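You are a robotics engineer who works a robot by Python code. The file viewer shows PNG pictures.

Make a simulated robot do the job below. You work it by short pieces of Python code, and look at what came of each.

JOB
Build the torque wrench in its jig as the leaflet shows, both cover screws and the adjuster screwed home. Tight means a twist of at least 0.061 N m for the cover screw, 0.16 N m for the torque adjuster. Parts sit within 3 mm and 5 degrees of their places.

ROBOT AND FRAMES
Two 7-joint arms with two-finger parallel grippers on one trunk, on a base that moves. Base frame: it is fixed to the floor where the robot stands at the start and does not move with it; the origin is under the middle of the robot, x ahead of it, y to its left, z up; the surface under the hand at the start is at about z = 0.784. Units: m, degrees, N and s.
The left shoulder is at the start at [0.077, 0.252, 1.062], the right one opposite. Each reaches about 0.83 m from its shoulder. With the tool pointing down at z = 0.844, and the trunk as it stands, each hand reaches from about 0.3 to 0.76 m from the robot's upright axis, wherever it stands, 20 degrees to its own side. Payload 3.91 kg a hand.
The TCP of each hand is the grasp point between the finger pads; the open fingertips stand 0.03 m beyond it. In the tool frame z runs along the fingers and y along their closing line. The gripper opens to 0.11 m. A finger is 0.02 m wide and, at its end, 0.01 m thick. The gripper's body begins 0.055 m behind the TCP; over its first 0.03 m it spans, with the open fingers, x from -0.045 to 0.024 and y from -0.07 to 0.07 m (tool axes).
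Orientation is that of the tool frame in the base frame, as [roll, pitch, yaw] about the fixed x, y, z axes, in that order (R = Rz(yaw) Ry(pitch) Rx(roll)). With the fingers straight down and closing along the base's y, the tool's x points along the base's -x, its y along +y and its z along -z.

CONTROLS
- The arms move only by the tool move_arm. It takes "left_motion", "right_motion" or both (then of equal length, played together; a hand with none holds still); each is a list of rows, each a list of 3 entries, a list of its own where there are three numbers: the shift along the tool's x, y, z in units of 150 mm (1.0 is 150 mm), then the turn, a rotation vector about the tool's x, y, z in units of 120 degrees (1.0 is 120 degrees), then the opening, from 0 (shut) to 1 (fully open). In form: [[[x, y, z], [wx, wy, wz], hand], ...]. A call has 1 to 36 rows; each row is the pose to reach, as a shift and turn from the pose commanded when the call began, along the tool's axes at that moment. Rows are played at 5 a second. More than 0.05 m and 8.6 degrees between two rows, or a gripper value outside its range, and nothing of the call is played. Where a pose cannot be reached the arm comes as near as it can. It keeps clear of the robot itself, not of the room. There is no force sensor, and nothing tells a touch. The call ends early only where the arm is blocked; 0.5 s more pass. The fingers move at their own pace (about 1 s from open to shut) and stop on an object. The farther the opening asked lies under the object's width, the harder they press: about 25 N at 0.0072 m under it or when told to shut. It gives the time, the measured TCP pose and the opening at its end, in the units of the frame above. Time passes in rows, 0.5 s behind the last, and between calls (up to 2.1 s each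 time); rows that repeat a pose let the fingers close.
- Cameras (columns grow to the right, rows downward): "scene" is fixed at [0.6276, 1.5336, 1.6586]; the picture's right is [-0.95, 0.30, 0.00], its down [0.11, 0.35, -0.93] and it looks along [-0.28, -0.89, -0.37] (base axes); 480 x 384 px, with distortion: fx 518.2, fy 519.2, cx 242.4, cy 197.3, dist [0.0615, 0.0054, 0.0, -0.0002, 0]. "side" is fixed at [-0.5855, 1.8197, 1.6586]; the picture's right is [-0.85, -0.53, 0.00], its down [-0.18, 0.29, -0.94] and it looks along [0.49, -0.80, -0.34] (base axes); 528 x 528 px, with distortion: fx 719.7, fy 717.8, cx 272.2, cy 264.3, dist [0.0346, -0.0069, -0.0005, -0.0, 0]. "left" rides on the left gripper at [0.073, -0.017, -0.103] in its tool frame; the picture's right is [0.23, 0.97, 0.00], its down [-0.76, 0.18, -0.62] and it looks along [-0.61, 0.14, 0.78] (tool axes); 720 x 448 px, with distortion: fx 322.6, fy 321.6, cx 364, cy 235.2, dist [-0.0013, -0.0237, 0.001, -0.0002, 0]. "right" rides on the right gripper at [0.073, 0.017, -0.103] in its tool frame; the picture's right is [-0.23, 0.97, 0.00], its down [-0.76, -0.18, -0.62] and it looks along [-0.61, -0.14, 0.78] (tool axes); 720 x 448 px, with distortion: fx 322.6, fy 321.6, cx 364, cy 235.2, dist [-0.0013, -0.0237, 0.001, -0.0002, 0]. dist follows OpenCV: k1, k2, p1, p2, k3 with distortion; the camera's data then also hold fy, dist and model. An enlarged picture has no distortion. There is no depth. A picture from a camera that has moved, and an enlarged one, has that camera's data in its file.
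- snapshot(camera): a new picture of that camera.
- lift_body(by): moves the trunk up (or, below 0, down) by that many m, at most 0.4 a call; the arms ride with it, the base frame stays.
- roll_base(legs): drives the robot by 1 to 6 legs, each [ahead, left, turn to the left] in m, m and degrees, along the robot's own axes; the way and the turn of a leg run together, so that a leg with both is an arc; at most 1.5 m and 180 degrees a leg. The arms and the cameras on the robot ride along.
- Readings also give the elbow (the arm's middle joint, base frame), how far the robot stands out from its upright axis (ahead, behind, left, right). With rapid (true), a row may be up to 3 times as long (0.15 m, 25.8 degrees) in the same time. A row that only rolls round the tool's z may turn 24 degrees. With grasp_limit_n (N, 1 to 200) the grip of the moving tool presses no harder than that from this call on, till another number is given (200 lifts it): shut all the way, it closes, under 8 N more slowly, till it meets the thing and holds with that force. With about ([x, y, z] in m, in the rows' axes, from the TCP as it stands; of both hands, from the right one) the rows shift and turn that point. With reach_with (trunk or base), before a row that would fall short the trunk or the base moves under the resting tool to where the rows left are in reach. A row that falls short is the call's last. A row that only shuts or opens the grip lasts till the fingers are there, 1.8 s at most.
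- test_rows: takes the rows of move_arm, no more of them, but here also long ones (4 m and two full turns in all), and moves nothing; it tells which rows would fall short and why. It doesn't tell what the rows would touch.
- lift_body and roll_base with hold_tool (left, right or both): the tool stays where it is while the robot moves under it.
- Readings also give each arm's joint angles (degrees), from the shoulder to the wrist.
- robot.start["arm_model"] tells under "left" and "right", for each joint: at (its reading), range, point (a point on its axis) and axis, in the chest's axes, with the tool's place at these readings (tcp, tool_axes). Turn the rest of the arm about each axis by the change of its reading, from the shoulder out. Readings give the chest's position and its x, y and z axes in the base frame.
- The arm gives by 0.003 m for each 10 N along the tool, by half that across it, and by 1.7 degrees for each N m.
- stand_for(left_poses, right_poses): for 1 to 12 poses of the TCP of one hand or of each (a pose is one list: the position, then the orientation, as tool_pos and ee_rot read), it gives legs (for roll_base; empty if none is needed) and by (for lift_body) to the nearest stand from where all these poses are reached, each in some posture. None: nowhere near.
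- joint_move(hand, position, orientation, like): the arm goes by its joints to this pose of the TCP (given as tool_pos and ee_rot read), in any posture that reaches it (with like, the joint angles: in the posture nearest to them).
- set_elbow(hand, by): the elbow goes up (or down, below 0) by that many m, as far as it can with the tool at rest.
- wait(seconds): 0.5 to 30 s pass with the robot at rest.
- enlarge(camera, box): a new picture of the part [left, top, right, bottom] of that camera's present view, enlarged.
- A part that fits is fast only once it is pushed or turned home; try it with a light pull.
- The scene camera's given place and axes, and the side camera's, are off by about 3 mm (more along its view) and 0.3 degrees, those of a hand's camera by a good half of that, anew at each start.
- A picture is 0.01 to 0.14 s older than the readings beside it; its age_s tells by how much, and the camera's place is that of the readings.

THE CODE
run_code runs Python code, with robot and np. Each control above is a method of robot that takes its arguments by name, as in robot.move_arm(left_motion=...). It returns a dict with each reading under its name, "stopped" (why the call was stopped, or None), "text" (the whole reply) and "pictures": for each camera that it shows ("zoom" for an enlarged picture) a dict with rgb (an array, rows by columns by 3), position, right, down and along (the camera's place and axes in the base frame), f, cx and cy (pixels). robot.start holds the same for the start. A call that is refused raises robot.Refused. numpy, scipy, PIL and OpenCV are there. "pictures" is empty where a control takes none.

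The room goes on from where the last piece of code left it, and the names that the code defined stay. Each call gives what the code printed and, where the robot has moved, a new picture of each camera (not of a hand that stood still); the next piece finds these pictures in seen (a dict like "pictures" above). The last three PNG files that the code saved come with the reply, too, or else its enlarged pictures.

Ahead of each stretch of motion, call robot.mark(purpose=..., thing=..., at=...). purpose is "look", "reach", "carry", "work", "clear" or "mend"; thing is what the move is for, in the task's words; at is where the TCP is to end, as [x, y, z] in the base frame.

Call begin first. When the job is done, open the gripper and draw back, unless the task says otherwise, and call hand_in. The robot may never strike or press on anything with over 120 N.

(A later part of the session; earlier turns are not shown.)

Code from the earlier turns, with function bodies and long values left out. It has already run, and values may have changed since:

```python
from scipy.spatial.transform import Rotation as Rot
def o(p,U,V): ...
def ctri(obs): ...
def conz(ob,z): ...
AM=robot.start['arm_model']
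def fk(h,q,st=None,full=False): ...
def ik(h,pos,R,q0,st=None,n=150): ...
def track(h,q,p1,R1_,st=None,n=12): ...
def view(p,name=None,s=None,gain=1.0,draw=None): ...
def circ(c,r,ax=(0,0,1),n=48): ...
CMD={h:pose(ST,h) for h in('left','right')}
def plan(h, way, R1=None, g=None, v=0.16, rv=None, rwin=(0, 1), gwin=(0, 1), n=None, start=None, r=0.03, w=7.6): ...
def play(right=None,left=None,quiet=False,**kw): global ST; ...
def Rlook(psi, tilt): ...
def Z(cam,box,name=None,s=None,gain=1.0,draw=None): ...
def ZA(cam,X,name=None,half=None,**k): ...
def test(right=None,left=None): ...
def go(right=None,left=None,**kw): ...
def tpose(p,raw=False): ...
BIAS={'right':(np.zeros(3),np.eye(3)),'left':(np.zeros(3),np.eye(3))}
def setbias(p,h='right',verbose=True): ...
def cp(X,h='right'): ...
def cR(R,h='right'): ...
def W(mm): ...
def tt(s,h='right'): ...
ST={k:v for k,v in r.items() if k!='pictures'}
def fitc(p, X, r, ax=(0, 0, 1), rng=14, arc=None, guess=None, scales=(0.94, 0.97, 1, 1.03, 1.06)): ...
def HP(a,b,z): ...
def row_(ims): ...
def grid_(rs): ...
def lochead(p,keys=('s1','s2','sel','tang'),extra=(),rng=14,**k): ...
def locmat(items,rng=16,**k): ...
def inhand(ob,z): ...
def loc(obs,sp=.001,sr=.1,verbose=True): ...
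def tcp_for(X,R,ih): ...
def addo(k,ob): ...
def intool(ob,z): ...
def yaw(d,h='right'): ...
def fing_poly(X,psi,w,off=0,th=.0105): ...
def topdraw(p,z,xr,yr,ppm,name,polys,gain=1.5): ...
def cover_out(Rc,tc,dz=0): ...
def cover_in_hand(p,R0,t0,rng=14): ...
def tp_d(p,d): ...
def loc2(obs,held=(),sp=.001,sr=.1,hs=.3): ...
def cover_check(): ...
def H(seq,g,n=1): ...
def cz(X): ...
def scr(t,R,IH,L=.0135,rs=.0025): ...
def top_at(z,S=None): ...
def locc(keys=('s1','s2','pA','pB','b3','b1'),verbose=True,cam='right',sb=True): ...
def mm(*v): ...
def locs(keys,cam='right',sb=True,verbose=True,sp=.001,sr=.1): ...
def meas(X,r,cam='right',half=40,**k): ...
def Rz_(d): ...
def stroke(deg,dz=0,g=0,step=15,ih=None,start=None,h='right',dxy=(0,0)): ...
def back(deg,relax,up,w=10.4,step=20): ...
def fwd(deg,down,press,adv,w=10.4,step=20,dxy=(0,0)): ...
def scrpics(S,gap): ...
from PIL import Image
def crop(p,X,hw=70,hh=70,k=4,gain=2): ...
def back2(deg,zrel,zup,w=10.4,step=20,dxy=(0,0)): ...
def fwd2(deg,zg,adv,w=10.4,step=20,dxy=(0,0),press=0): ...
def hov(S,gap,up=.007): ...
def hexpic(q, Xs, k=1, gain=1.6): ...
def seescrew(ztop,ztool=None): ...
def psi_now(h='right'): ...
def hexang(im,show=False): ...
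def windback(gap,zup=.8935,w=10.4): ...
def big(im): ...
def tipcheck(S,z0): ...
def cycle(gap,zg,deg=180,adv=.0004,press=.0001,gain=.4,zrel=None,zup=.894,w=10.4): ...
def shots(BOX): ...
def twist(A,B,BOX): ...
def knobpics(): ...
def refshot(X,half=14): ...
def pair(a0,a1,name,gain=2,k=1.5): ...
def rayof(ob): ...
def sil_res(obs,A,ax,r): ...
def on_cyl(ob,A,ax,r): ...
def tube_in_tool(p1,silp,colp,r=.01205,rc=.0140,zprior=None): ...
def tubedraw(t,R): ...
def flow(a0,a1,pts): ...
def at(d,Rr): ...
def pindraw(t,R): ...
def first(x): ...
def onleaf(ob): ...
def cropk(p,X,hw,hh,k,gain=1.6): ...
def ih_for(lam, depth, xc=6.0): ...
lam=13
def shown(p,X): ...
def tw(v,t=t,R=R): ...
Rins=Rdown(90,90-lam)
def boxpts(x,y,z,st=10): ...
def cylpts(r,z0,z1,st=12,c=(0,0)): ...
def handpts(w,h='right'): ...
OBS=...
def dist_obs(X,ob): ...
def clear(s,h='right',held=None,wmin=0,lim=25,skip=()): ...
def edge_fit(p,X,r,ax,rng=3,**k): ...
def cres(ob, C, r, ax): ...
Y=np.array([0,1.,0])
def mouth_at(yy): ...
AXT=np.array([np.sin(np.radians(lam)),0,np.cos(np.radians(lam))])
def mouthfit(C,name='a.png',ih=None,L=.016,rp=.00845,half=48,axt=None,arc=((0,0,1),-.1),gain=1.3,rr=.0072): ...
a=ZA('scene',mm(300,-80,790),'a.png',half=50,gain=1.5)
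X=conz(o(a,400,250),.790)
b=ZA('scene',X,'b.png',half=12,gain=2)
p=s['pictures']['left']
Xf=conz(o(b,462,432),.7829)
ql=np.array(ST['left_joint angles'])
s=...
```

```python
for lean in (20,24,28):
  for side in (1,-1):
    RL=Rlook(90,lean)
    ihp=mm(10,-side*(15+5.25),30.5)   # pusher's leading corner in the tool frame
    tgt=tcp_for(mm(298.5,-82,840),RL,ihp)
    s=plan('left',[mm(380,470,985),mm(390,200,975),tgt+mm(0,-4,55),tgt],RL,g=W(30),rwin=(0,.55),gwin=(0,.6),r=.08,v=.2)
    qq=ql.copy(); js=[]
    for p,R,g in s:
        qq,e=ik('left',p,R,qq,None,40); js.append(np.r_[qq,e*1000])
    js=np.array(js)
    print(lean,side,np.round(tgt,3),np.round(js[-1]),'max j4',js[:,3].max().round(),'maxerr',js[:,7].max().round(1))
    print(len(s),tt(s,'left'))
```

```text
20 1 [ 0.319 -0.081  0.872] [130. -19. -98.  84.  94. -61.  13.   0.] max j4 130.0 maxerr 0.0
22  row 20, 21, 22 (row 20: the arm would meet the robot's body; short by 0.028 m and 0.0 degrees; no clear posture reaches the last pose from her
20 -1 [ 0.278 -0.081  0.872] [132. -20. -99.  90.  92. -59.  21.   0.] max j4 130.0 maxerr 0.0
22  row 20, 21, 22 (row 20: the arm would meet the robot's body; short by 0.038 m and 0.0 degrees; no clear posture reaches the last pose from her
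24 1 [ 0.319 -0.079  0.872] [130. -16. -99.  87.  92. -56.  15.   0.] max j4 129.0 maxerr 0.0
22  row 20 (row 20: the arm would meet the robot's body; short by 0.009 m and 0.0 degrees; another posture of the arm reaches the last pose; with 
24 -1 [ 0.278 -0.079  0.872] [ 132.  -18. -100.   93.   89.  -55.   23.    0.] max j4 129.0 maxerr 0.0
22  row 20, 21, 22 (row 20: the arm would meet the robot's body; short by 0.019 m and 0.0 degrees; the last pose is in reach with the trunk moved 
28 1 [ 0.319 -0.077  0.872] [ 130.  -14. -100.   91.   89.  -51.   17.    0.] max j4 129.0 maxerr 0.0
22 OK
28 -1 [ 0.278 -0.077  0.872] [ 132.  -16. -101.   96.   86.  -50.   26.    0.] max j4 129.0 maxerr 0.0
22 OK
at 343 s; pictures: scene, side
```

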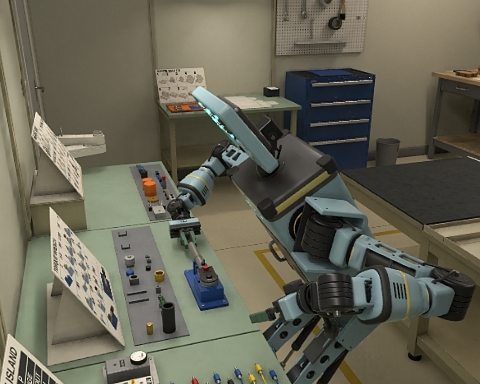

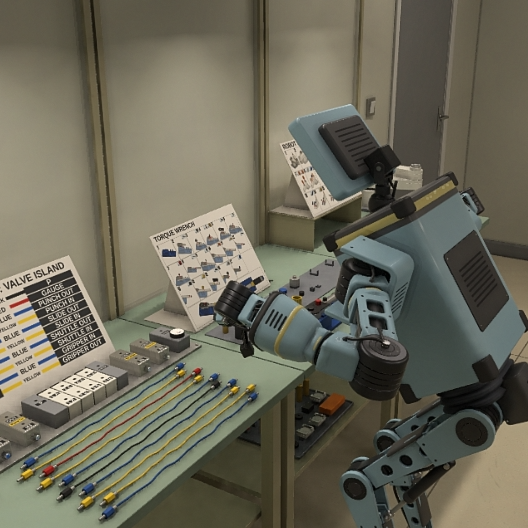

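```python
Xr=mm(306.2,-196.2,797.7)
OBS['roller']=('cyl',306.2,-196.2,8.5,798)
ihr=ih_for(lam,3.2,7.0)
p0,R0=CMD['right']
for psi in (90,120):
    Rp=Rlook(psi,lam); pk=tcp_for(Xr,Rp,ihr); pre=pk+mm(0,0,26)
    s=plan('right',[p0+mm(0,-14,30),pre+mm(0,5,25),pre],Rp,g=W(28),rwin=(.05,.95),gwin=(0,.5))
    print(psi,len(s),tt(s),tt(s+plan('right',[pk],start=s[-1]))); clear(s)
    qq=np.array(ST['right_joint angles'])
    for p,R,g in s: qq,e=ik('right',p,R,qq,None,40)
    print(np.round(qq))
```

```text
90 16 OK OK
{('fing', 'tube'): (6.1, 0), ('body', 'table'): (23.8, 0), ('body', 'roller'): (12.5, 0), ('fing', 'roller'): (22.6, 15)}
[  76.   78.  -46.  141. -104.  107.  -32.]
120 16 : row 15, 16 (row 15: joint 4 at its end (1 is at the shoulder); short by 0.006 m and 2.0 degrees; the last pose is in reach with the trunk mov : row 15, 16 (row 15: joint 4 at its end (1 is at the shoulder); short by 0.006 m and 2.0 degrees; another posture of the arm reaches the last 
{('fing', 'tube'): (6.1, 0), ('body', 'table'): (23.8, 0), ('body', 'roller'): (12.5, 0), ('fing', 'roller'): (22.6, 15)}
[  79.   83.  -52.  144. -107.   98.  -62.]
at 343 s; pictures: scene, side
```

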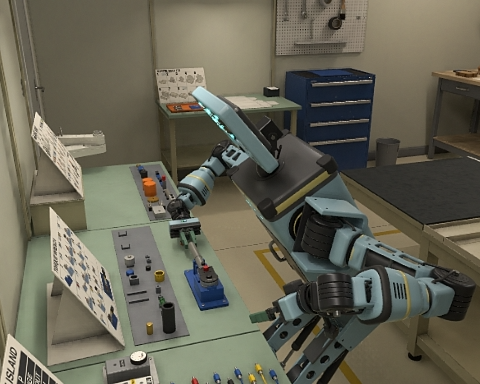

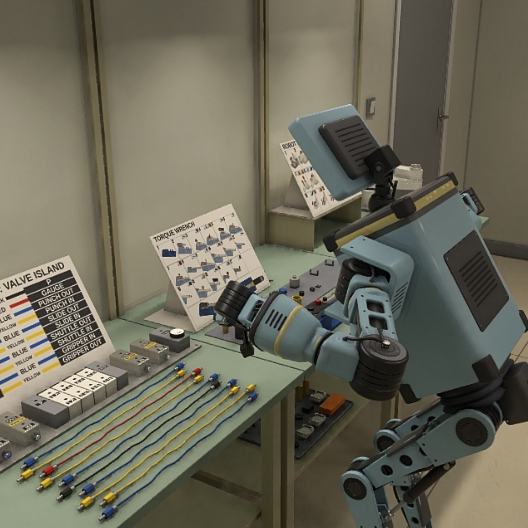

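```python
Rp=Rlook(84,lam); pk=tcp_for(Xr,Rp,ihr); pre=pk+mm(0,0,26)
s=plan('right',[p0+mm(0,-14,30),pre+mm(0,5,25),pre],Rp,g=W(28),rwin=(.05,.95),gwin=(0,.5))
robot.mark(purpose='mend',thing='roller',at=[float(v) for v in pk])
r=go(s)
a=ZA('right',Xr-mm(0,0,5),'a.png',half=42,gain=1.4,draw=[circ(Xr,.0072),circ(Xr-mm(0,0,14.85),.00845)])
```

```text
right t 346.6 pos [ 306.9 -196.2  852.3] err [ 0.7  -0.04  0.51] roterr [-0.01 -0.1   0.02] w 28.5 q [  82   79  -53  140 -102  106  -26] stopped None
at 347 s; pictures: scene, right, side, a.png
```

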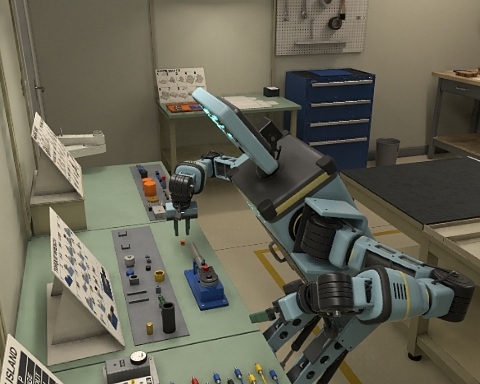

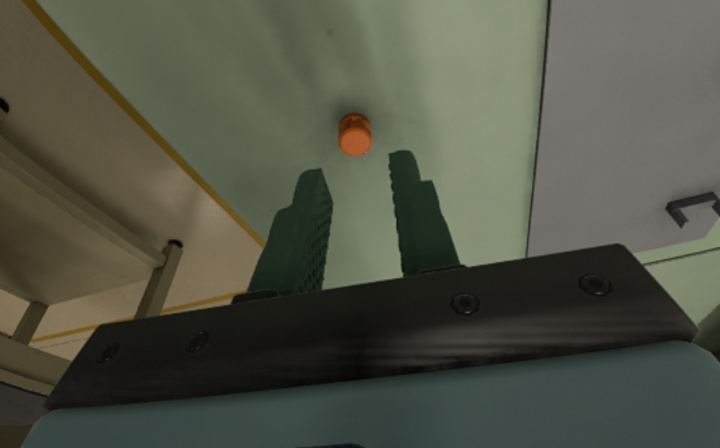

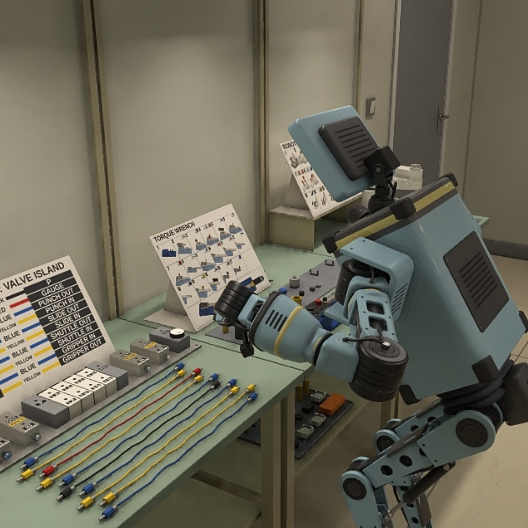

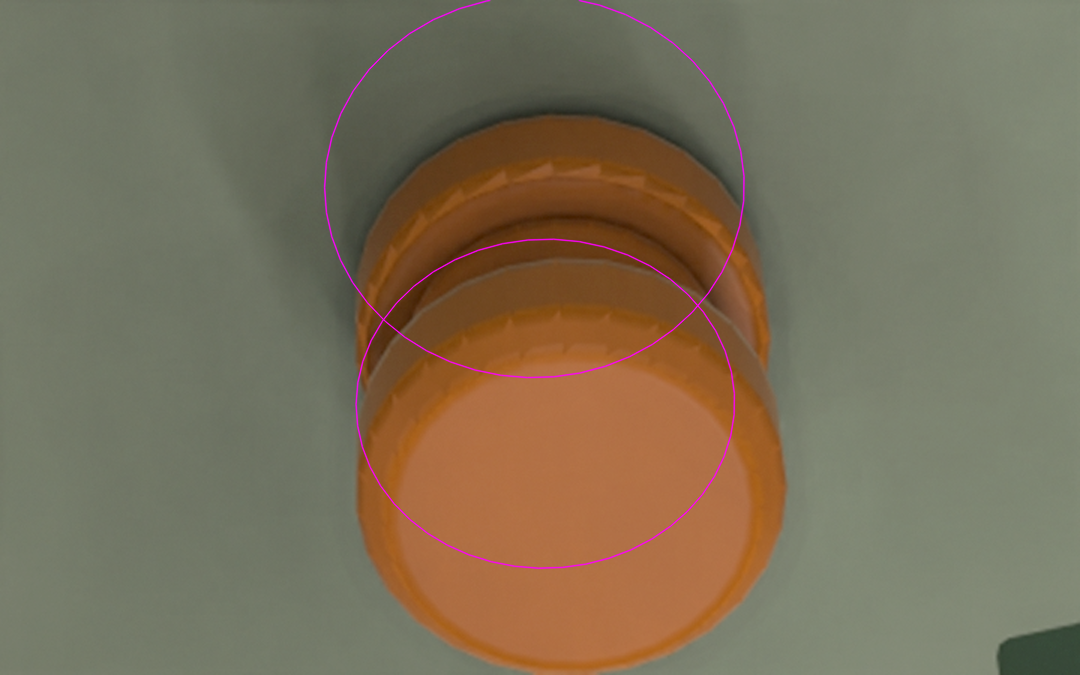

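```python
ob=o(a,574,507)
X1=conz(ob,.7977); print(X1*1000)
b=ZA('scene',X1+mm(0,0,8),'b.png',half=12,gain=1.5,draw=[circ(X1,.0072),circ(X1-mm(0,0,14.85),.00845)])
obs=fitc(b,X1,.0072,rng=12,scales=(1,)); print(b['lastfit'])
print(ctri([ob,obs]))
for zz in (797.7,797,796,795):
    X=conz(ob,zz/1000); print(zz,np.round(X*1000,2),np.round(np.array(sil_res([o(a,357,490),o(a,787,490)],X,np.array([0,0,1.]),0))*1000,2))
t,R=tpose(a); w=ST['right_gripper_width']*1000
def tw(v,t=t,R=R): return t+R@np.array(v,float)/1000
view(b,'b.png',gain=1.5,draw=[circ(X1,.0072),circ(X1-mm(0,0,14.85),.00845)]+[np.array([tw((-9.5,sg*(w/2+1),30.5)),tw((9.5,sg*(w/2+1),30.5))]) for sg in (1,-1)])
```

```text
[ 305.7299 -200.7103  797.7   ]
(3.29, 7.2, array([5. , 3.2]))
(array([ 0.3049, -0.2018,  0.7961]), [0.52, 0.52])
797.7 [ 305.73 -200.71  797.7 ] [8.42 8.3 ]
797 [ 305.58 -201.18  797.  ] [8.46 8.34]
796 [ 305.38 -201.86  796.  ] [8.52 8.4 ]
795 [ 305.17 -202.53  795.  ] [8.58 8.46]
at 347 s; pictures: b.png
```

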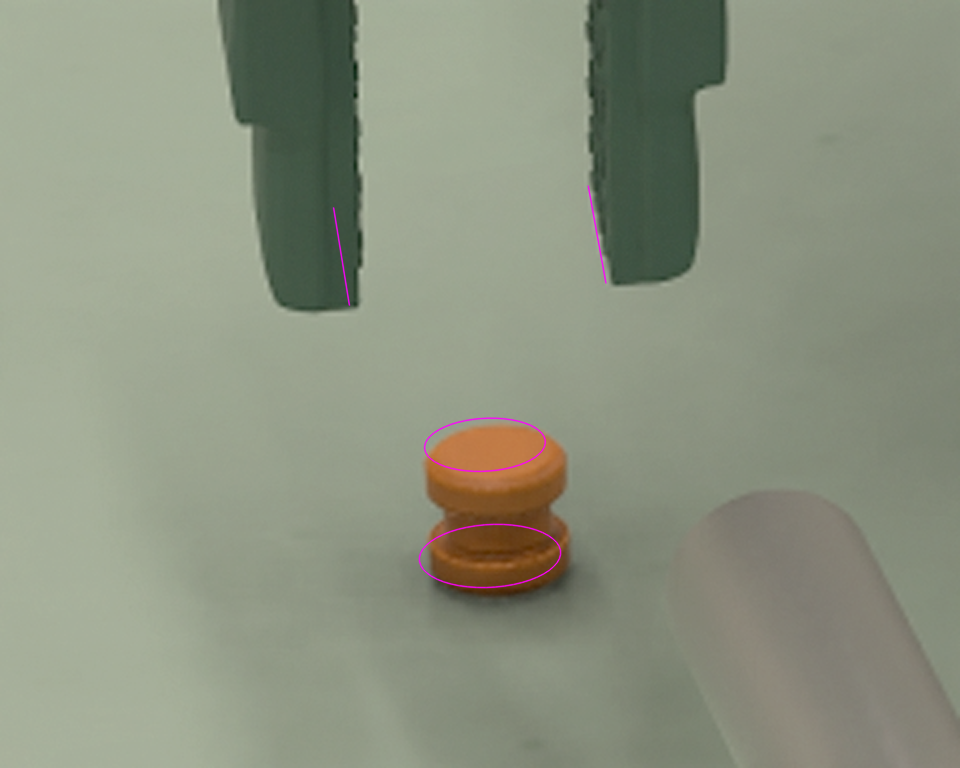

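```python
setbias(a)
Xr=mm(305.5,-201.4,796.7); pk=tcp_for(Xr,Rp,ihr)
r=go(H(plan('right',[cp(pk)+mm(0,0,12),cp(pk)],cR(Rp),g=W(22),n=5,r=.008),W(22),1))
a=ZA('right',Xr-mm(0,0,4),'a.png',half=45,gain=1.6)
t,R=tpose(a); w=ST['right_gripper_width']*1000
def tw(v,t=t,R=R): return t+R@np.array(v,float)/1000
b=ZA('scene',Xr+mm(0,0,3),'b.png',half=12,gain=1.5,draw=[np.array([tw((-9.5,sg*(w/2+1),30.5)),tw((9.5,sg*(w/2+1),30.5))]) for sg in (1,-1)])
```

```text
true [ 306.85 -195.75  853.13] bias [0.64 0.41 1.33] [ 0.12 -0.1   0.04]
right t 347.9 pos [ 305.5 -202.4  822.9] err [ 0.64 -0.63 -0.56] roterr [ 0.01 -0.19  0.06] w 22.3 q [  78   80  -55  140 -107  102  -27] stopped None
at 348 s; pictures: scene, right, side, a.png, b.png
```

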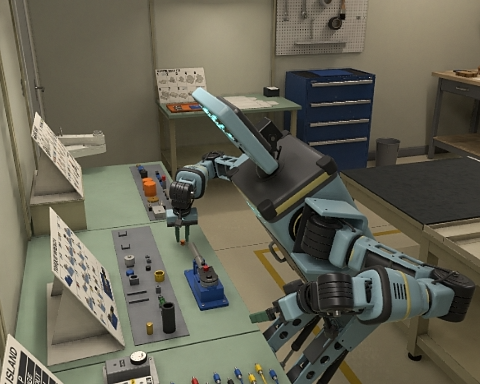

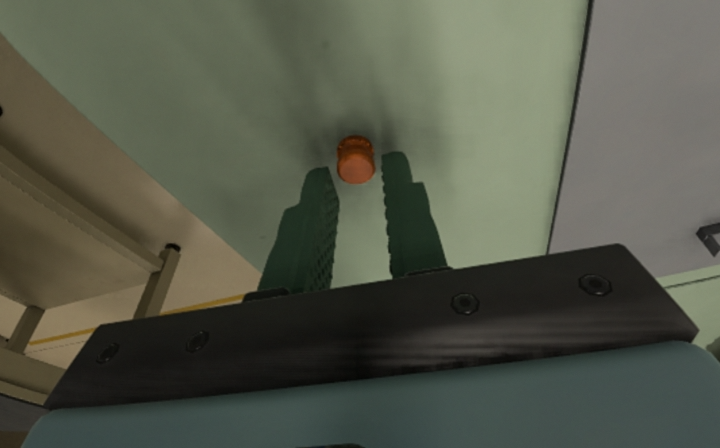

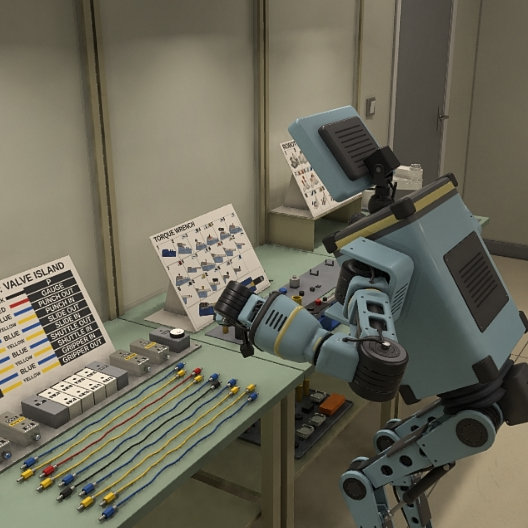

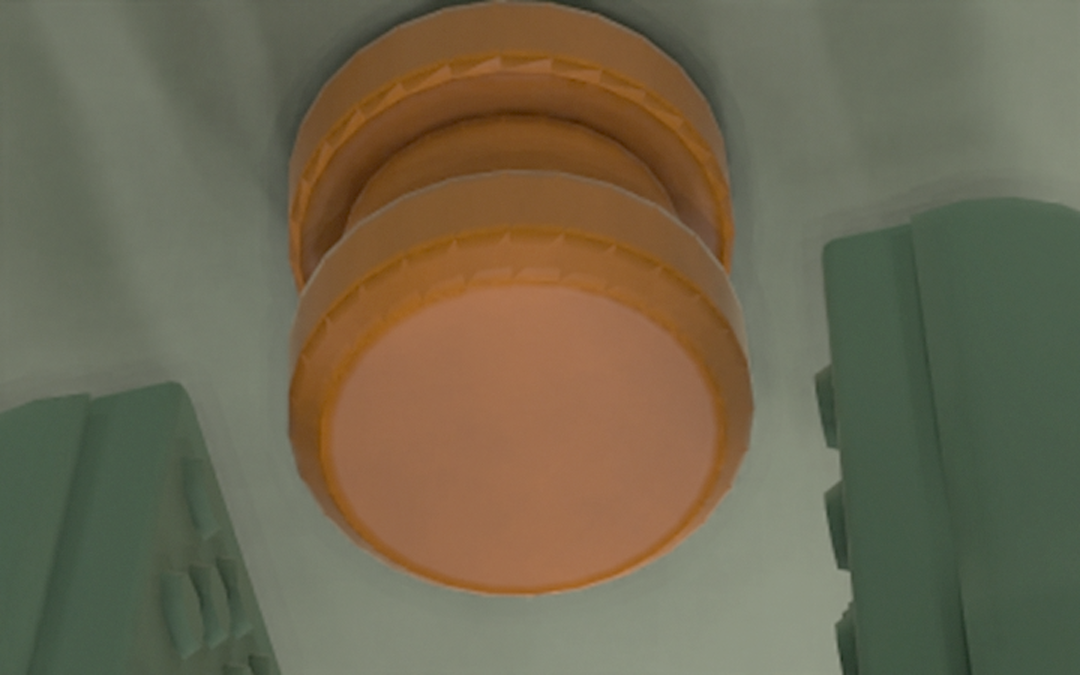

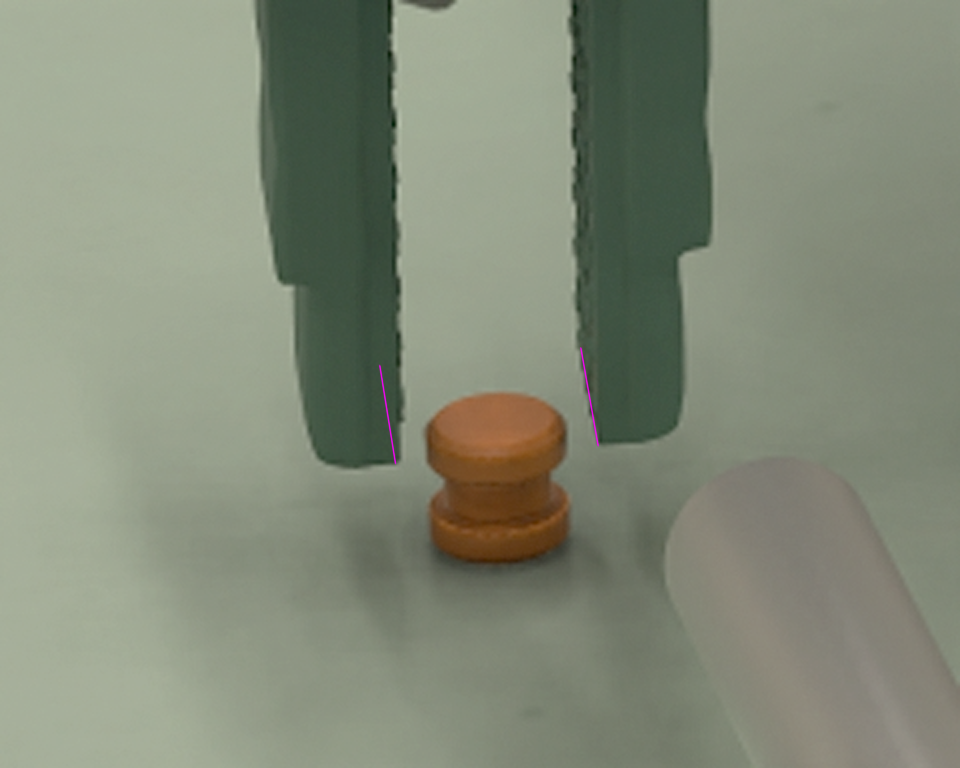

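```python
obs=fitc(b,Xr,.0072,rng=12,scales=(1,)); print((np.array(obs[1:])+.5)*2-.5)
for zz in (26.5,27,27.5,28):
    X=intool(o(a,523,435),zz/1000)*1000
    print(zz,np.round(X,2),np.round(shown(b,tw(X))+[1,0],1))
```

```text
[494.3072 418.7634]
26.5 [ 6.51  0.16 26.5 ] [493.  412.9]
27 [ 6.26  0.09 27.  ] [493.5 414.8]
27.5 [ 6.01  0.01 27.5 ] [493.9 416.7]
28 [ 5.76 -0.06 28.  ] [494.4 418.6]
at 348 s; pictures: none, as the robot has not moved
```

```python
p0,R0=CMD['right']
p1=p0+mm(0,0,-.7)
r=play([(p1,R0,W(22)),(p1,R0,W(22)),(p1,R0,0),(p1,R0,0)],grasp_limit_n=8)
a=ZA('right',Xr-mm(0,0,4),'a.png',half=45,gain=1.6)
t,R=tpose(a); w=ST['right_gripper_width']*1000
def tw(v,t=t,R=R): return t+R@np.array(v,float)/1000
b=ZA('scene',Xr+mm(0,0,3),'b.png',half=12,gain=1.5,draw=[np.array([tw((-9.5,sg*(w/2+1),30.5)),tw((9.5,sg*(w/2+1),30.5))]) for sg in (1,-1)])
```

```text
right t 349.2 pos [ 304.6 -202.4  823.2] err [-0.26 -0.63  0.44] roterr [ 0.01 -0.19  0.06] w 16.3 q [  78   80  -55  140 -107  101  -27] stopped None
at 349 s; pictures: scene, right, side, a.png, b.png
```

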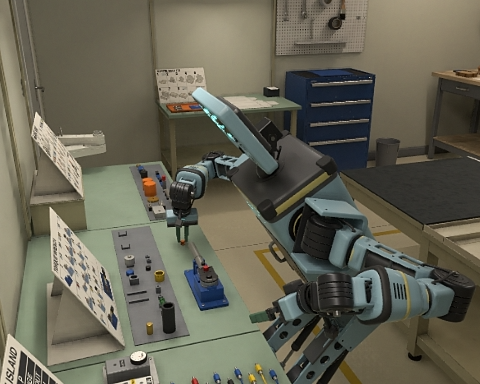

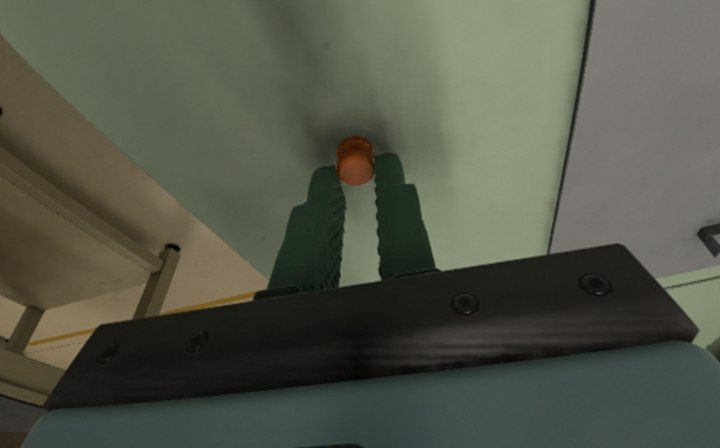

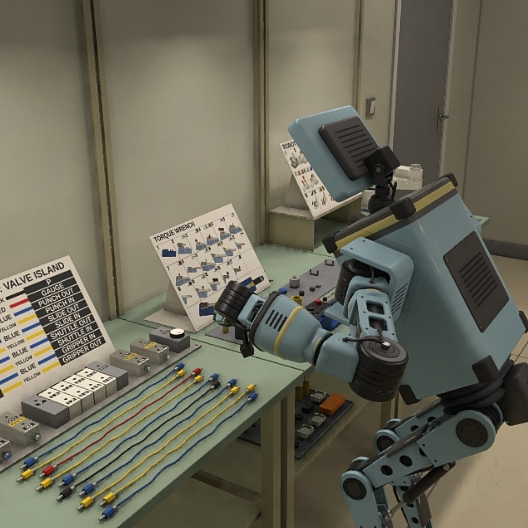

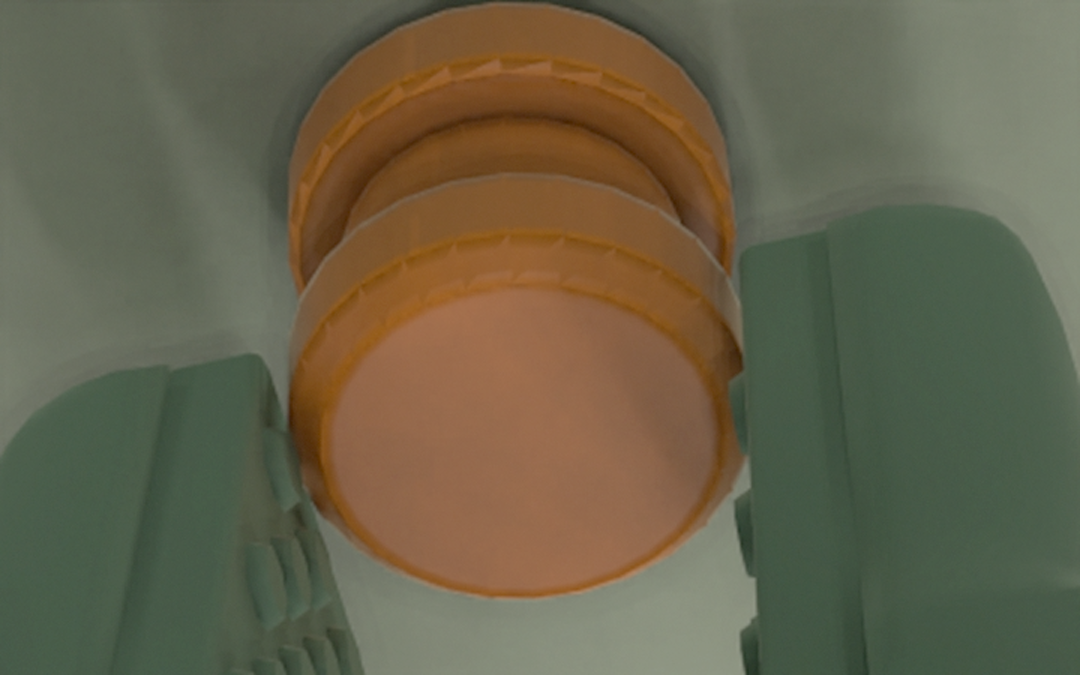

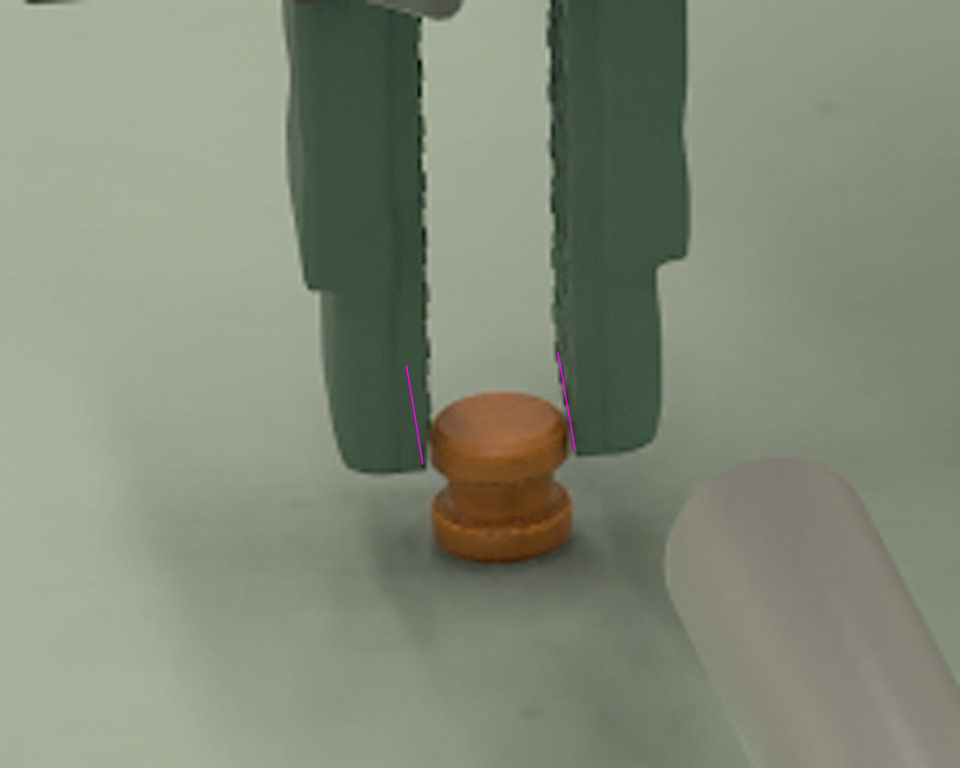

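```python
from scipy.spatial import cKDTree
ihr=intool(o(a,523,438),.027); print(ihr*1000)
del OBS['roller']
BIAS['right']=(mm(-.7,-1.0,-.3),np.eye(3))
MO=mm(298.5,-72.4,839.3)
pre=cp(tcp_for(MO+mm(0,-16-7,0),Rins,ihr))
p0,R0=CMD['right']
sr=plan('right',[p0+mm(0,5,30),pre+mm(0,-25,10),pre],Rins,rwin=(.12,.9),r=.02,n=18)
RL=Rlook(90,28); ihp=mm(10,-20.25,30.5)
BIAS['left']=(np.array(ST['left_tool_pos'])-CMD['left'][0],np.eye(3)); print(BIAS['left'][0]*1000)
stg=cp(tcp_for(mm(298.5,-78,880),RL,ihp),'left')
sl=plan('left',[mm(380,470,985),mm(390,200,975),stg+mm(10,40,25),stg],RL,g=W(30),rwin=(0,.55),gwin=(0,.6),r=.08,v=.2)
def gap2(sr,sl,wr=16):
    N=max(len(sr),len(sl)); sr=list(sr)+[sr[-1]]*(N-len(sr)); sl=list(sl)+[sl[-1]]*(N-len(sl)); out=[]
    for (p,R,g),(q,Q,k) in zip(sr,sl):
        A=np.vstack(list(handpts(max(g*110,wr)).values()))@R.T+p*1000; B=np.vstack(list(handpts(k*110,'left').values()))@Q.T+q*1000
        out.append(round(float(cKDTree(A).query(B)[0].min())))
    return out
print(len(sr),len(sl),gap2(sr,sl)); clear(sr,held=boxpts((0,18),(-8,8),(27,45),8),wmin=16); clear(sl,'left')
print(test(sr,sl))
```

```text
[ 5.6993 -0.0525 27.    ]
[-4.9 -2.9  0.6]
18 21 [619, 598, 572, 560, 545, 522, 496, 470, 445, 419, 388, 343, 298, 254, 210, 169, 132, 99, 71, 47, 39]
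{('fing', 'table'): (8.3, 0), ('held', 'table'): (-7.6, 0), ('held', 'tube'): (1.1, 17), ('fing', 'tube'): (17.0, 17), ('body', 'table'): (24.6, 17)}
{('fing', 'tube'): (17.5, 20)}
True
at 349 s; pictures: scene, side
```

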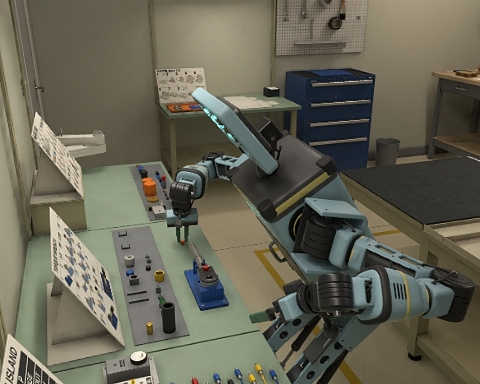

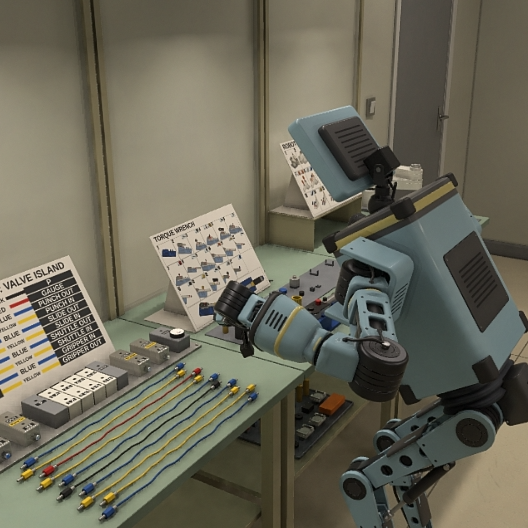

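```python
robot.mark(purpose='mend',thing='roller',at=[float(v) for v in pre+mm(0,20,0)])
r=play(sr,sl)
q=locs(['b3','b4','gstand'])
am,Cm=mouthfit(MO,ih=ihr)
c=ZA('left',MO+mm(0,-5,5),'c.png',half=70,gain=1.4)
```

```text
right t 354.4 pos [ 299.1 -122.1  841.8] err [-0.15 -0.11  1.68] roterr [ 0.   -0.11  0.01] w 16.3 q [  74   92  -77  118  -12   57 -120] stopped None
left t 354.4 pos [321.5 -70.1 907. ] err [-2.15 -0.49 -4.02] roterr [ 0.5  -0.18  0.39] w 30.1 q [121 -12 -87  92  82 -66  16] stopped None
raw {'b3': [-0.81, 1.64], 'b4': [-1.35, 1.33], 'gstand': [0.66, 2.52]}
loc [ 0.66  0.03 -0.89] [-0.015  0.034 -0.136] res px [-0.6  0.4  0.5 -0.4  0.2  0.1]
fit {'b3': [0.06, 0.03], 'b4': [-0.05, -0.05], 'gstand': [-0.0, 0.03]}
true [ 298.82 -122.62  840.23] bias [-0.43 -0.63  0.11] [ 0.03 -0.13  0.07]
rear [298.73 -95.03 839.72] ax [-0.0012  1.      0.0005] mouth-rear [-0.53 22.63 -0.49] mouth-front [-0.51  6.63 -0.5 ]
mouth [298.2  -72.4  839.23] 2.91
at 354 s; pictures: scene, right, left, side, a.png, c.png
```

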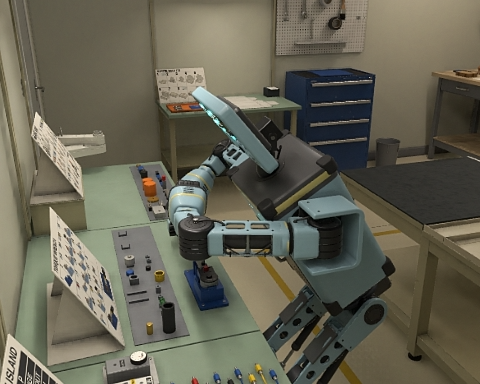

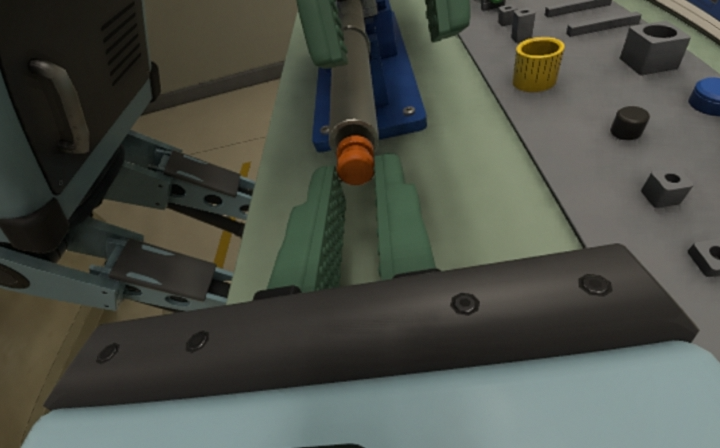

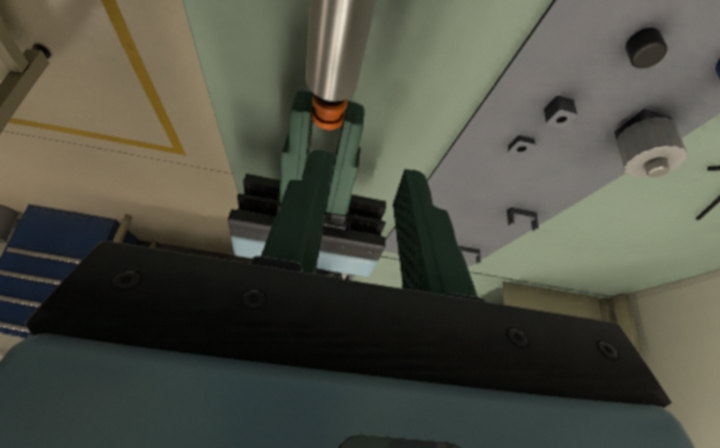

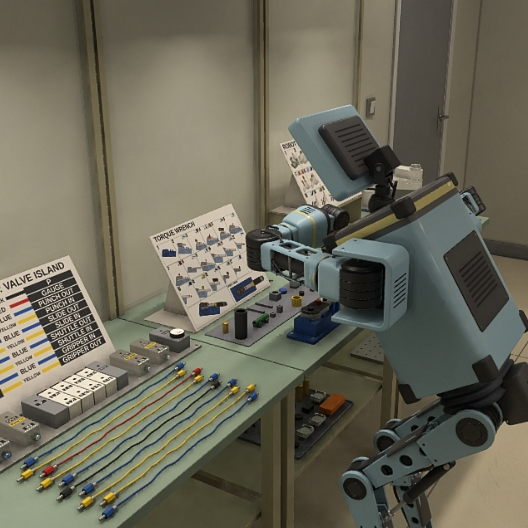

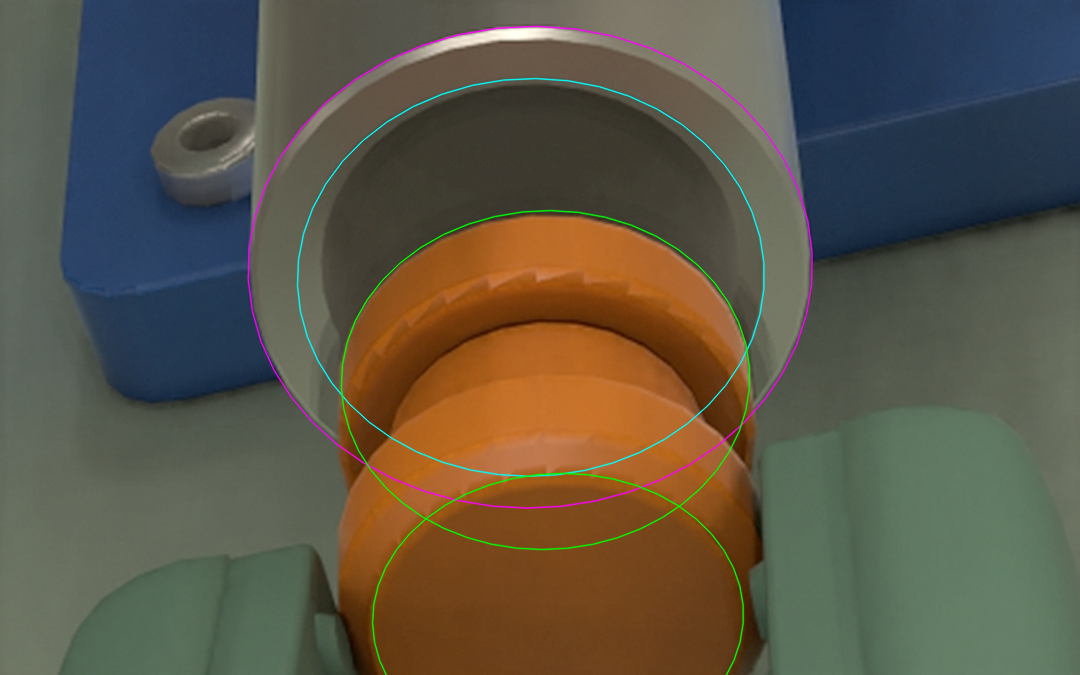

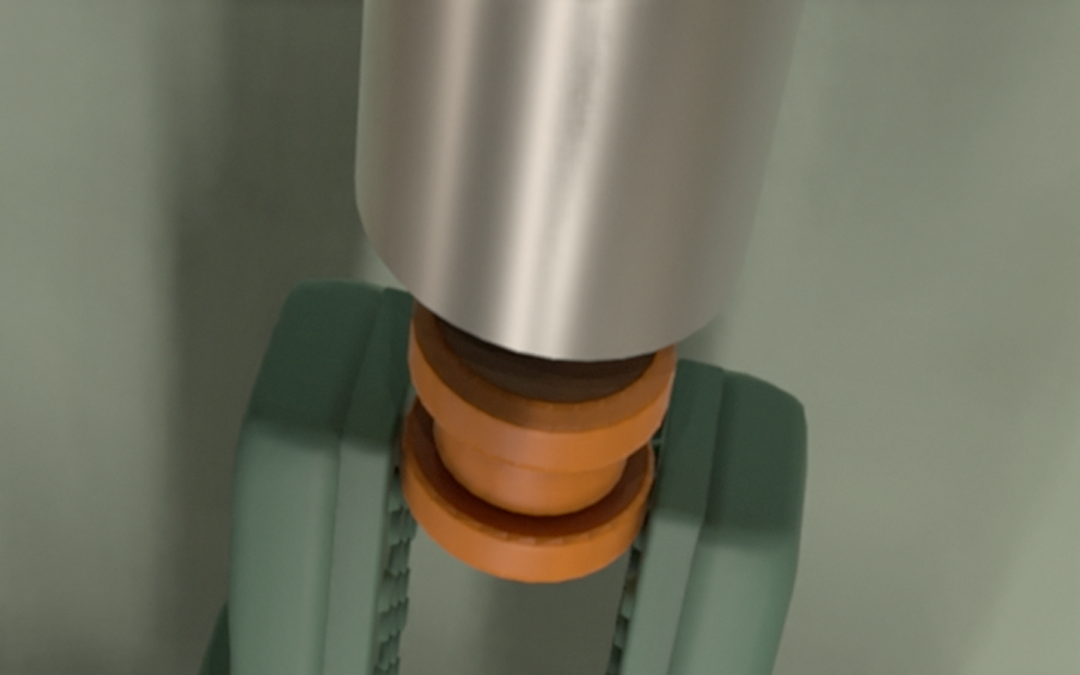

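```python
tl,Rl=tpose(c); wl=ST['left_gripper_width']*1000; print(tl*1000,np.degrees(Rot.from_matrix(Rl@RL.T).as_rotvec()))
def lfinger(tl,Rl,wl):
    out=[]
    for sg in (-1,1):
        out.append(np.array([tl+Rl@mm(x,sg*y,z) for x,y,z in ((9.5,wl/2+1,30.5),(-9.5,wl/2+1,30.5),(-9.5,wl/2+1,0),(-9.5,wl/2+1,30.5),(-9.5,wl/2+9,30.5),(9.5,wl/2+9,30.5),(9.5,wl/2+1,30.5))]))
    return out
d=Z('right',[280,0,480,120],'a.png',gain=1.4,draw=lfinger(tl,Rl,wl))
t,R=tpose(am); Xr_=t+R@ihr; axr=R@AXT
view(c,'c.png',gain=1.4,draw=[circ(Cm+mm(0,.4,0),.0121,Y),circ(Xr_+axr*.00115,.00845,axr),circ(Xr_+axr*.01485,.00845,axr)])
print((tl+Rl@ihp)*1000)
```

```text
[321.8446 -70.9644 908.0396] [ 0.4192 -0.1155  0.4223]
[301.6986 -76.371  876.3344]
at 354 s; pictures: a.png, c.png
```

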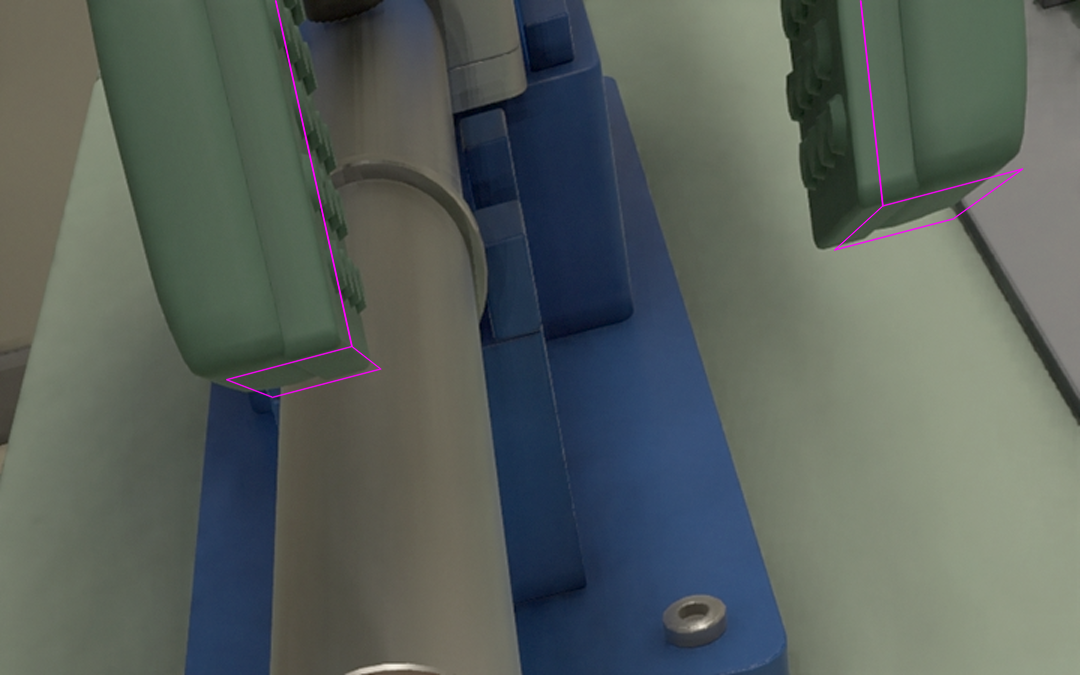

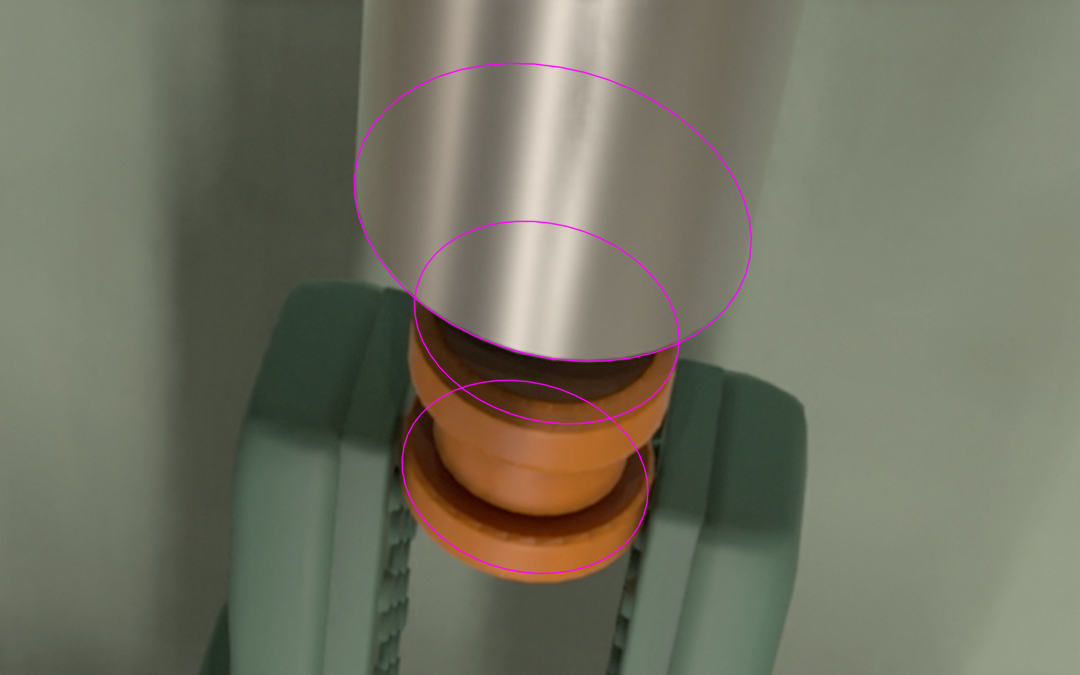

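```python
p0,R0=CMD['right']; p1=p0+mm(-.5,0,-.35)
sr=[(p1+mm(0,dy,0),R0,0) for dy in (1.5,5,9,13,16.5,18.5)]
l0,Q0=CMD['left']; PC=mm(300.7,-76.4,876.3)
l1=l0+(mm(298.3,-83.5,860)-PC)
sl=plan('left',[l1],n=6)
r=go(sr,sl)
q=locs(['b3','b4','gstand'])
am,Cm=mouthfit(MO,ih=ihr)
c=ZA('left',MO+mm(0,-5,5),'c.png',half=70,gain=1.4)
```

```text
right t 355.9 pos [ 301.3 -103.9  840.3] err [ 2.55 -0.41  0.53] roterr [-0.1  -0.09  0.11] w 16.3 q [  74   90  -77  120  -13   54 -118] stopped None
left t 355.9 pos [319.  -77.6 892.1] err [-2.25 -0.89 -2.62] roterr [ 0.4  -0.18  0.39] w 30.1 q [120 -14 -89  90  80 -65  16] stopped None
raw {'b3': [0.39, 0.27], 'b4': [0.02, -1.58], 'gstand': [-0.43, -0.12]}
loc [-0.79  0.82  0.1 ] [ 0.019 -0.029 -0.323] res px [-2.2  9.1  1.2 -2.9  0.3 -0.3]
fit {'b3': [0.35, 1.17], 'b4': [-0.1, -0.37], 'gstand': [-0.05, -0.04]}
true [ 298.25 -102.94  839.79] bias [-0.5   0.55  0.02] [ 0.09 -0.07 -0.23]
rear [298.31 -75.35 839.32] ax [0.004  1.     0.0016] mouth-rear [0.3  2.95 0.88] mouth-front [  0.24 -13.05   0.86]
mouth [298.61 -72.4  840.2 ] 1.83
at 356 s; pictures: scene, right, left, side, a.png, c.png
```

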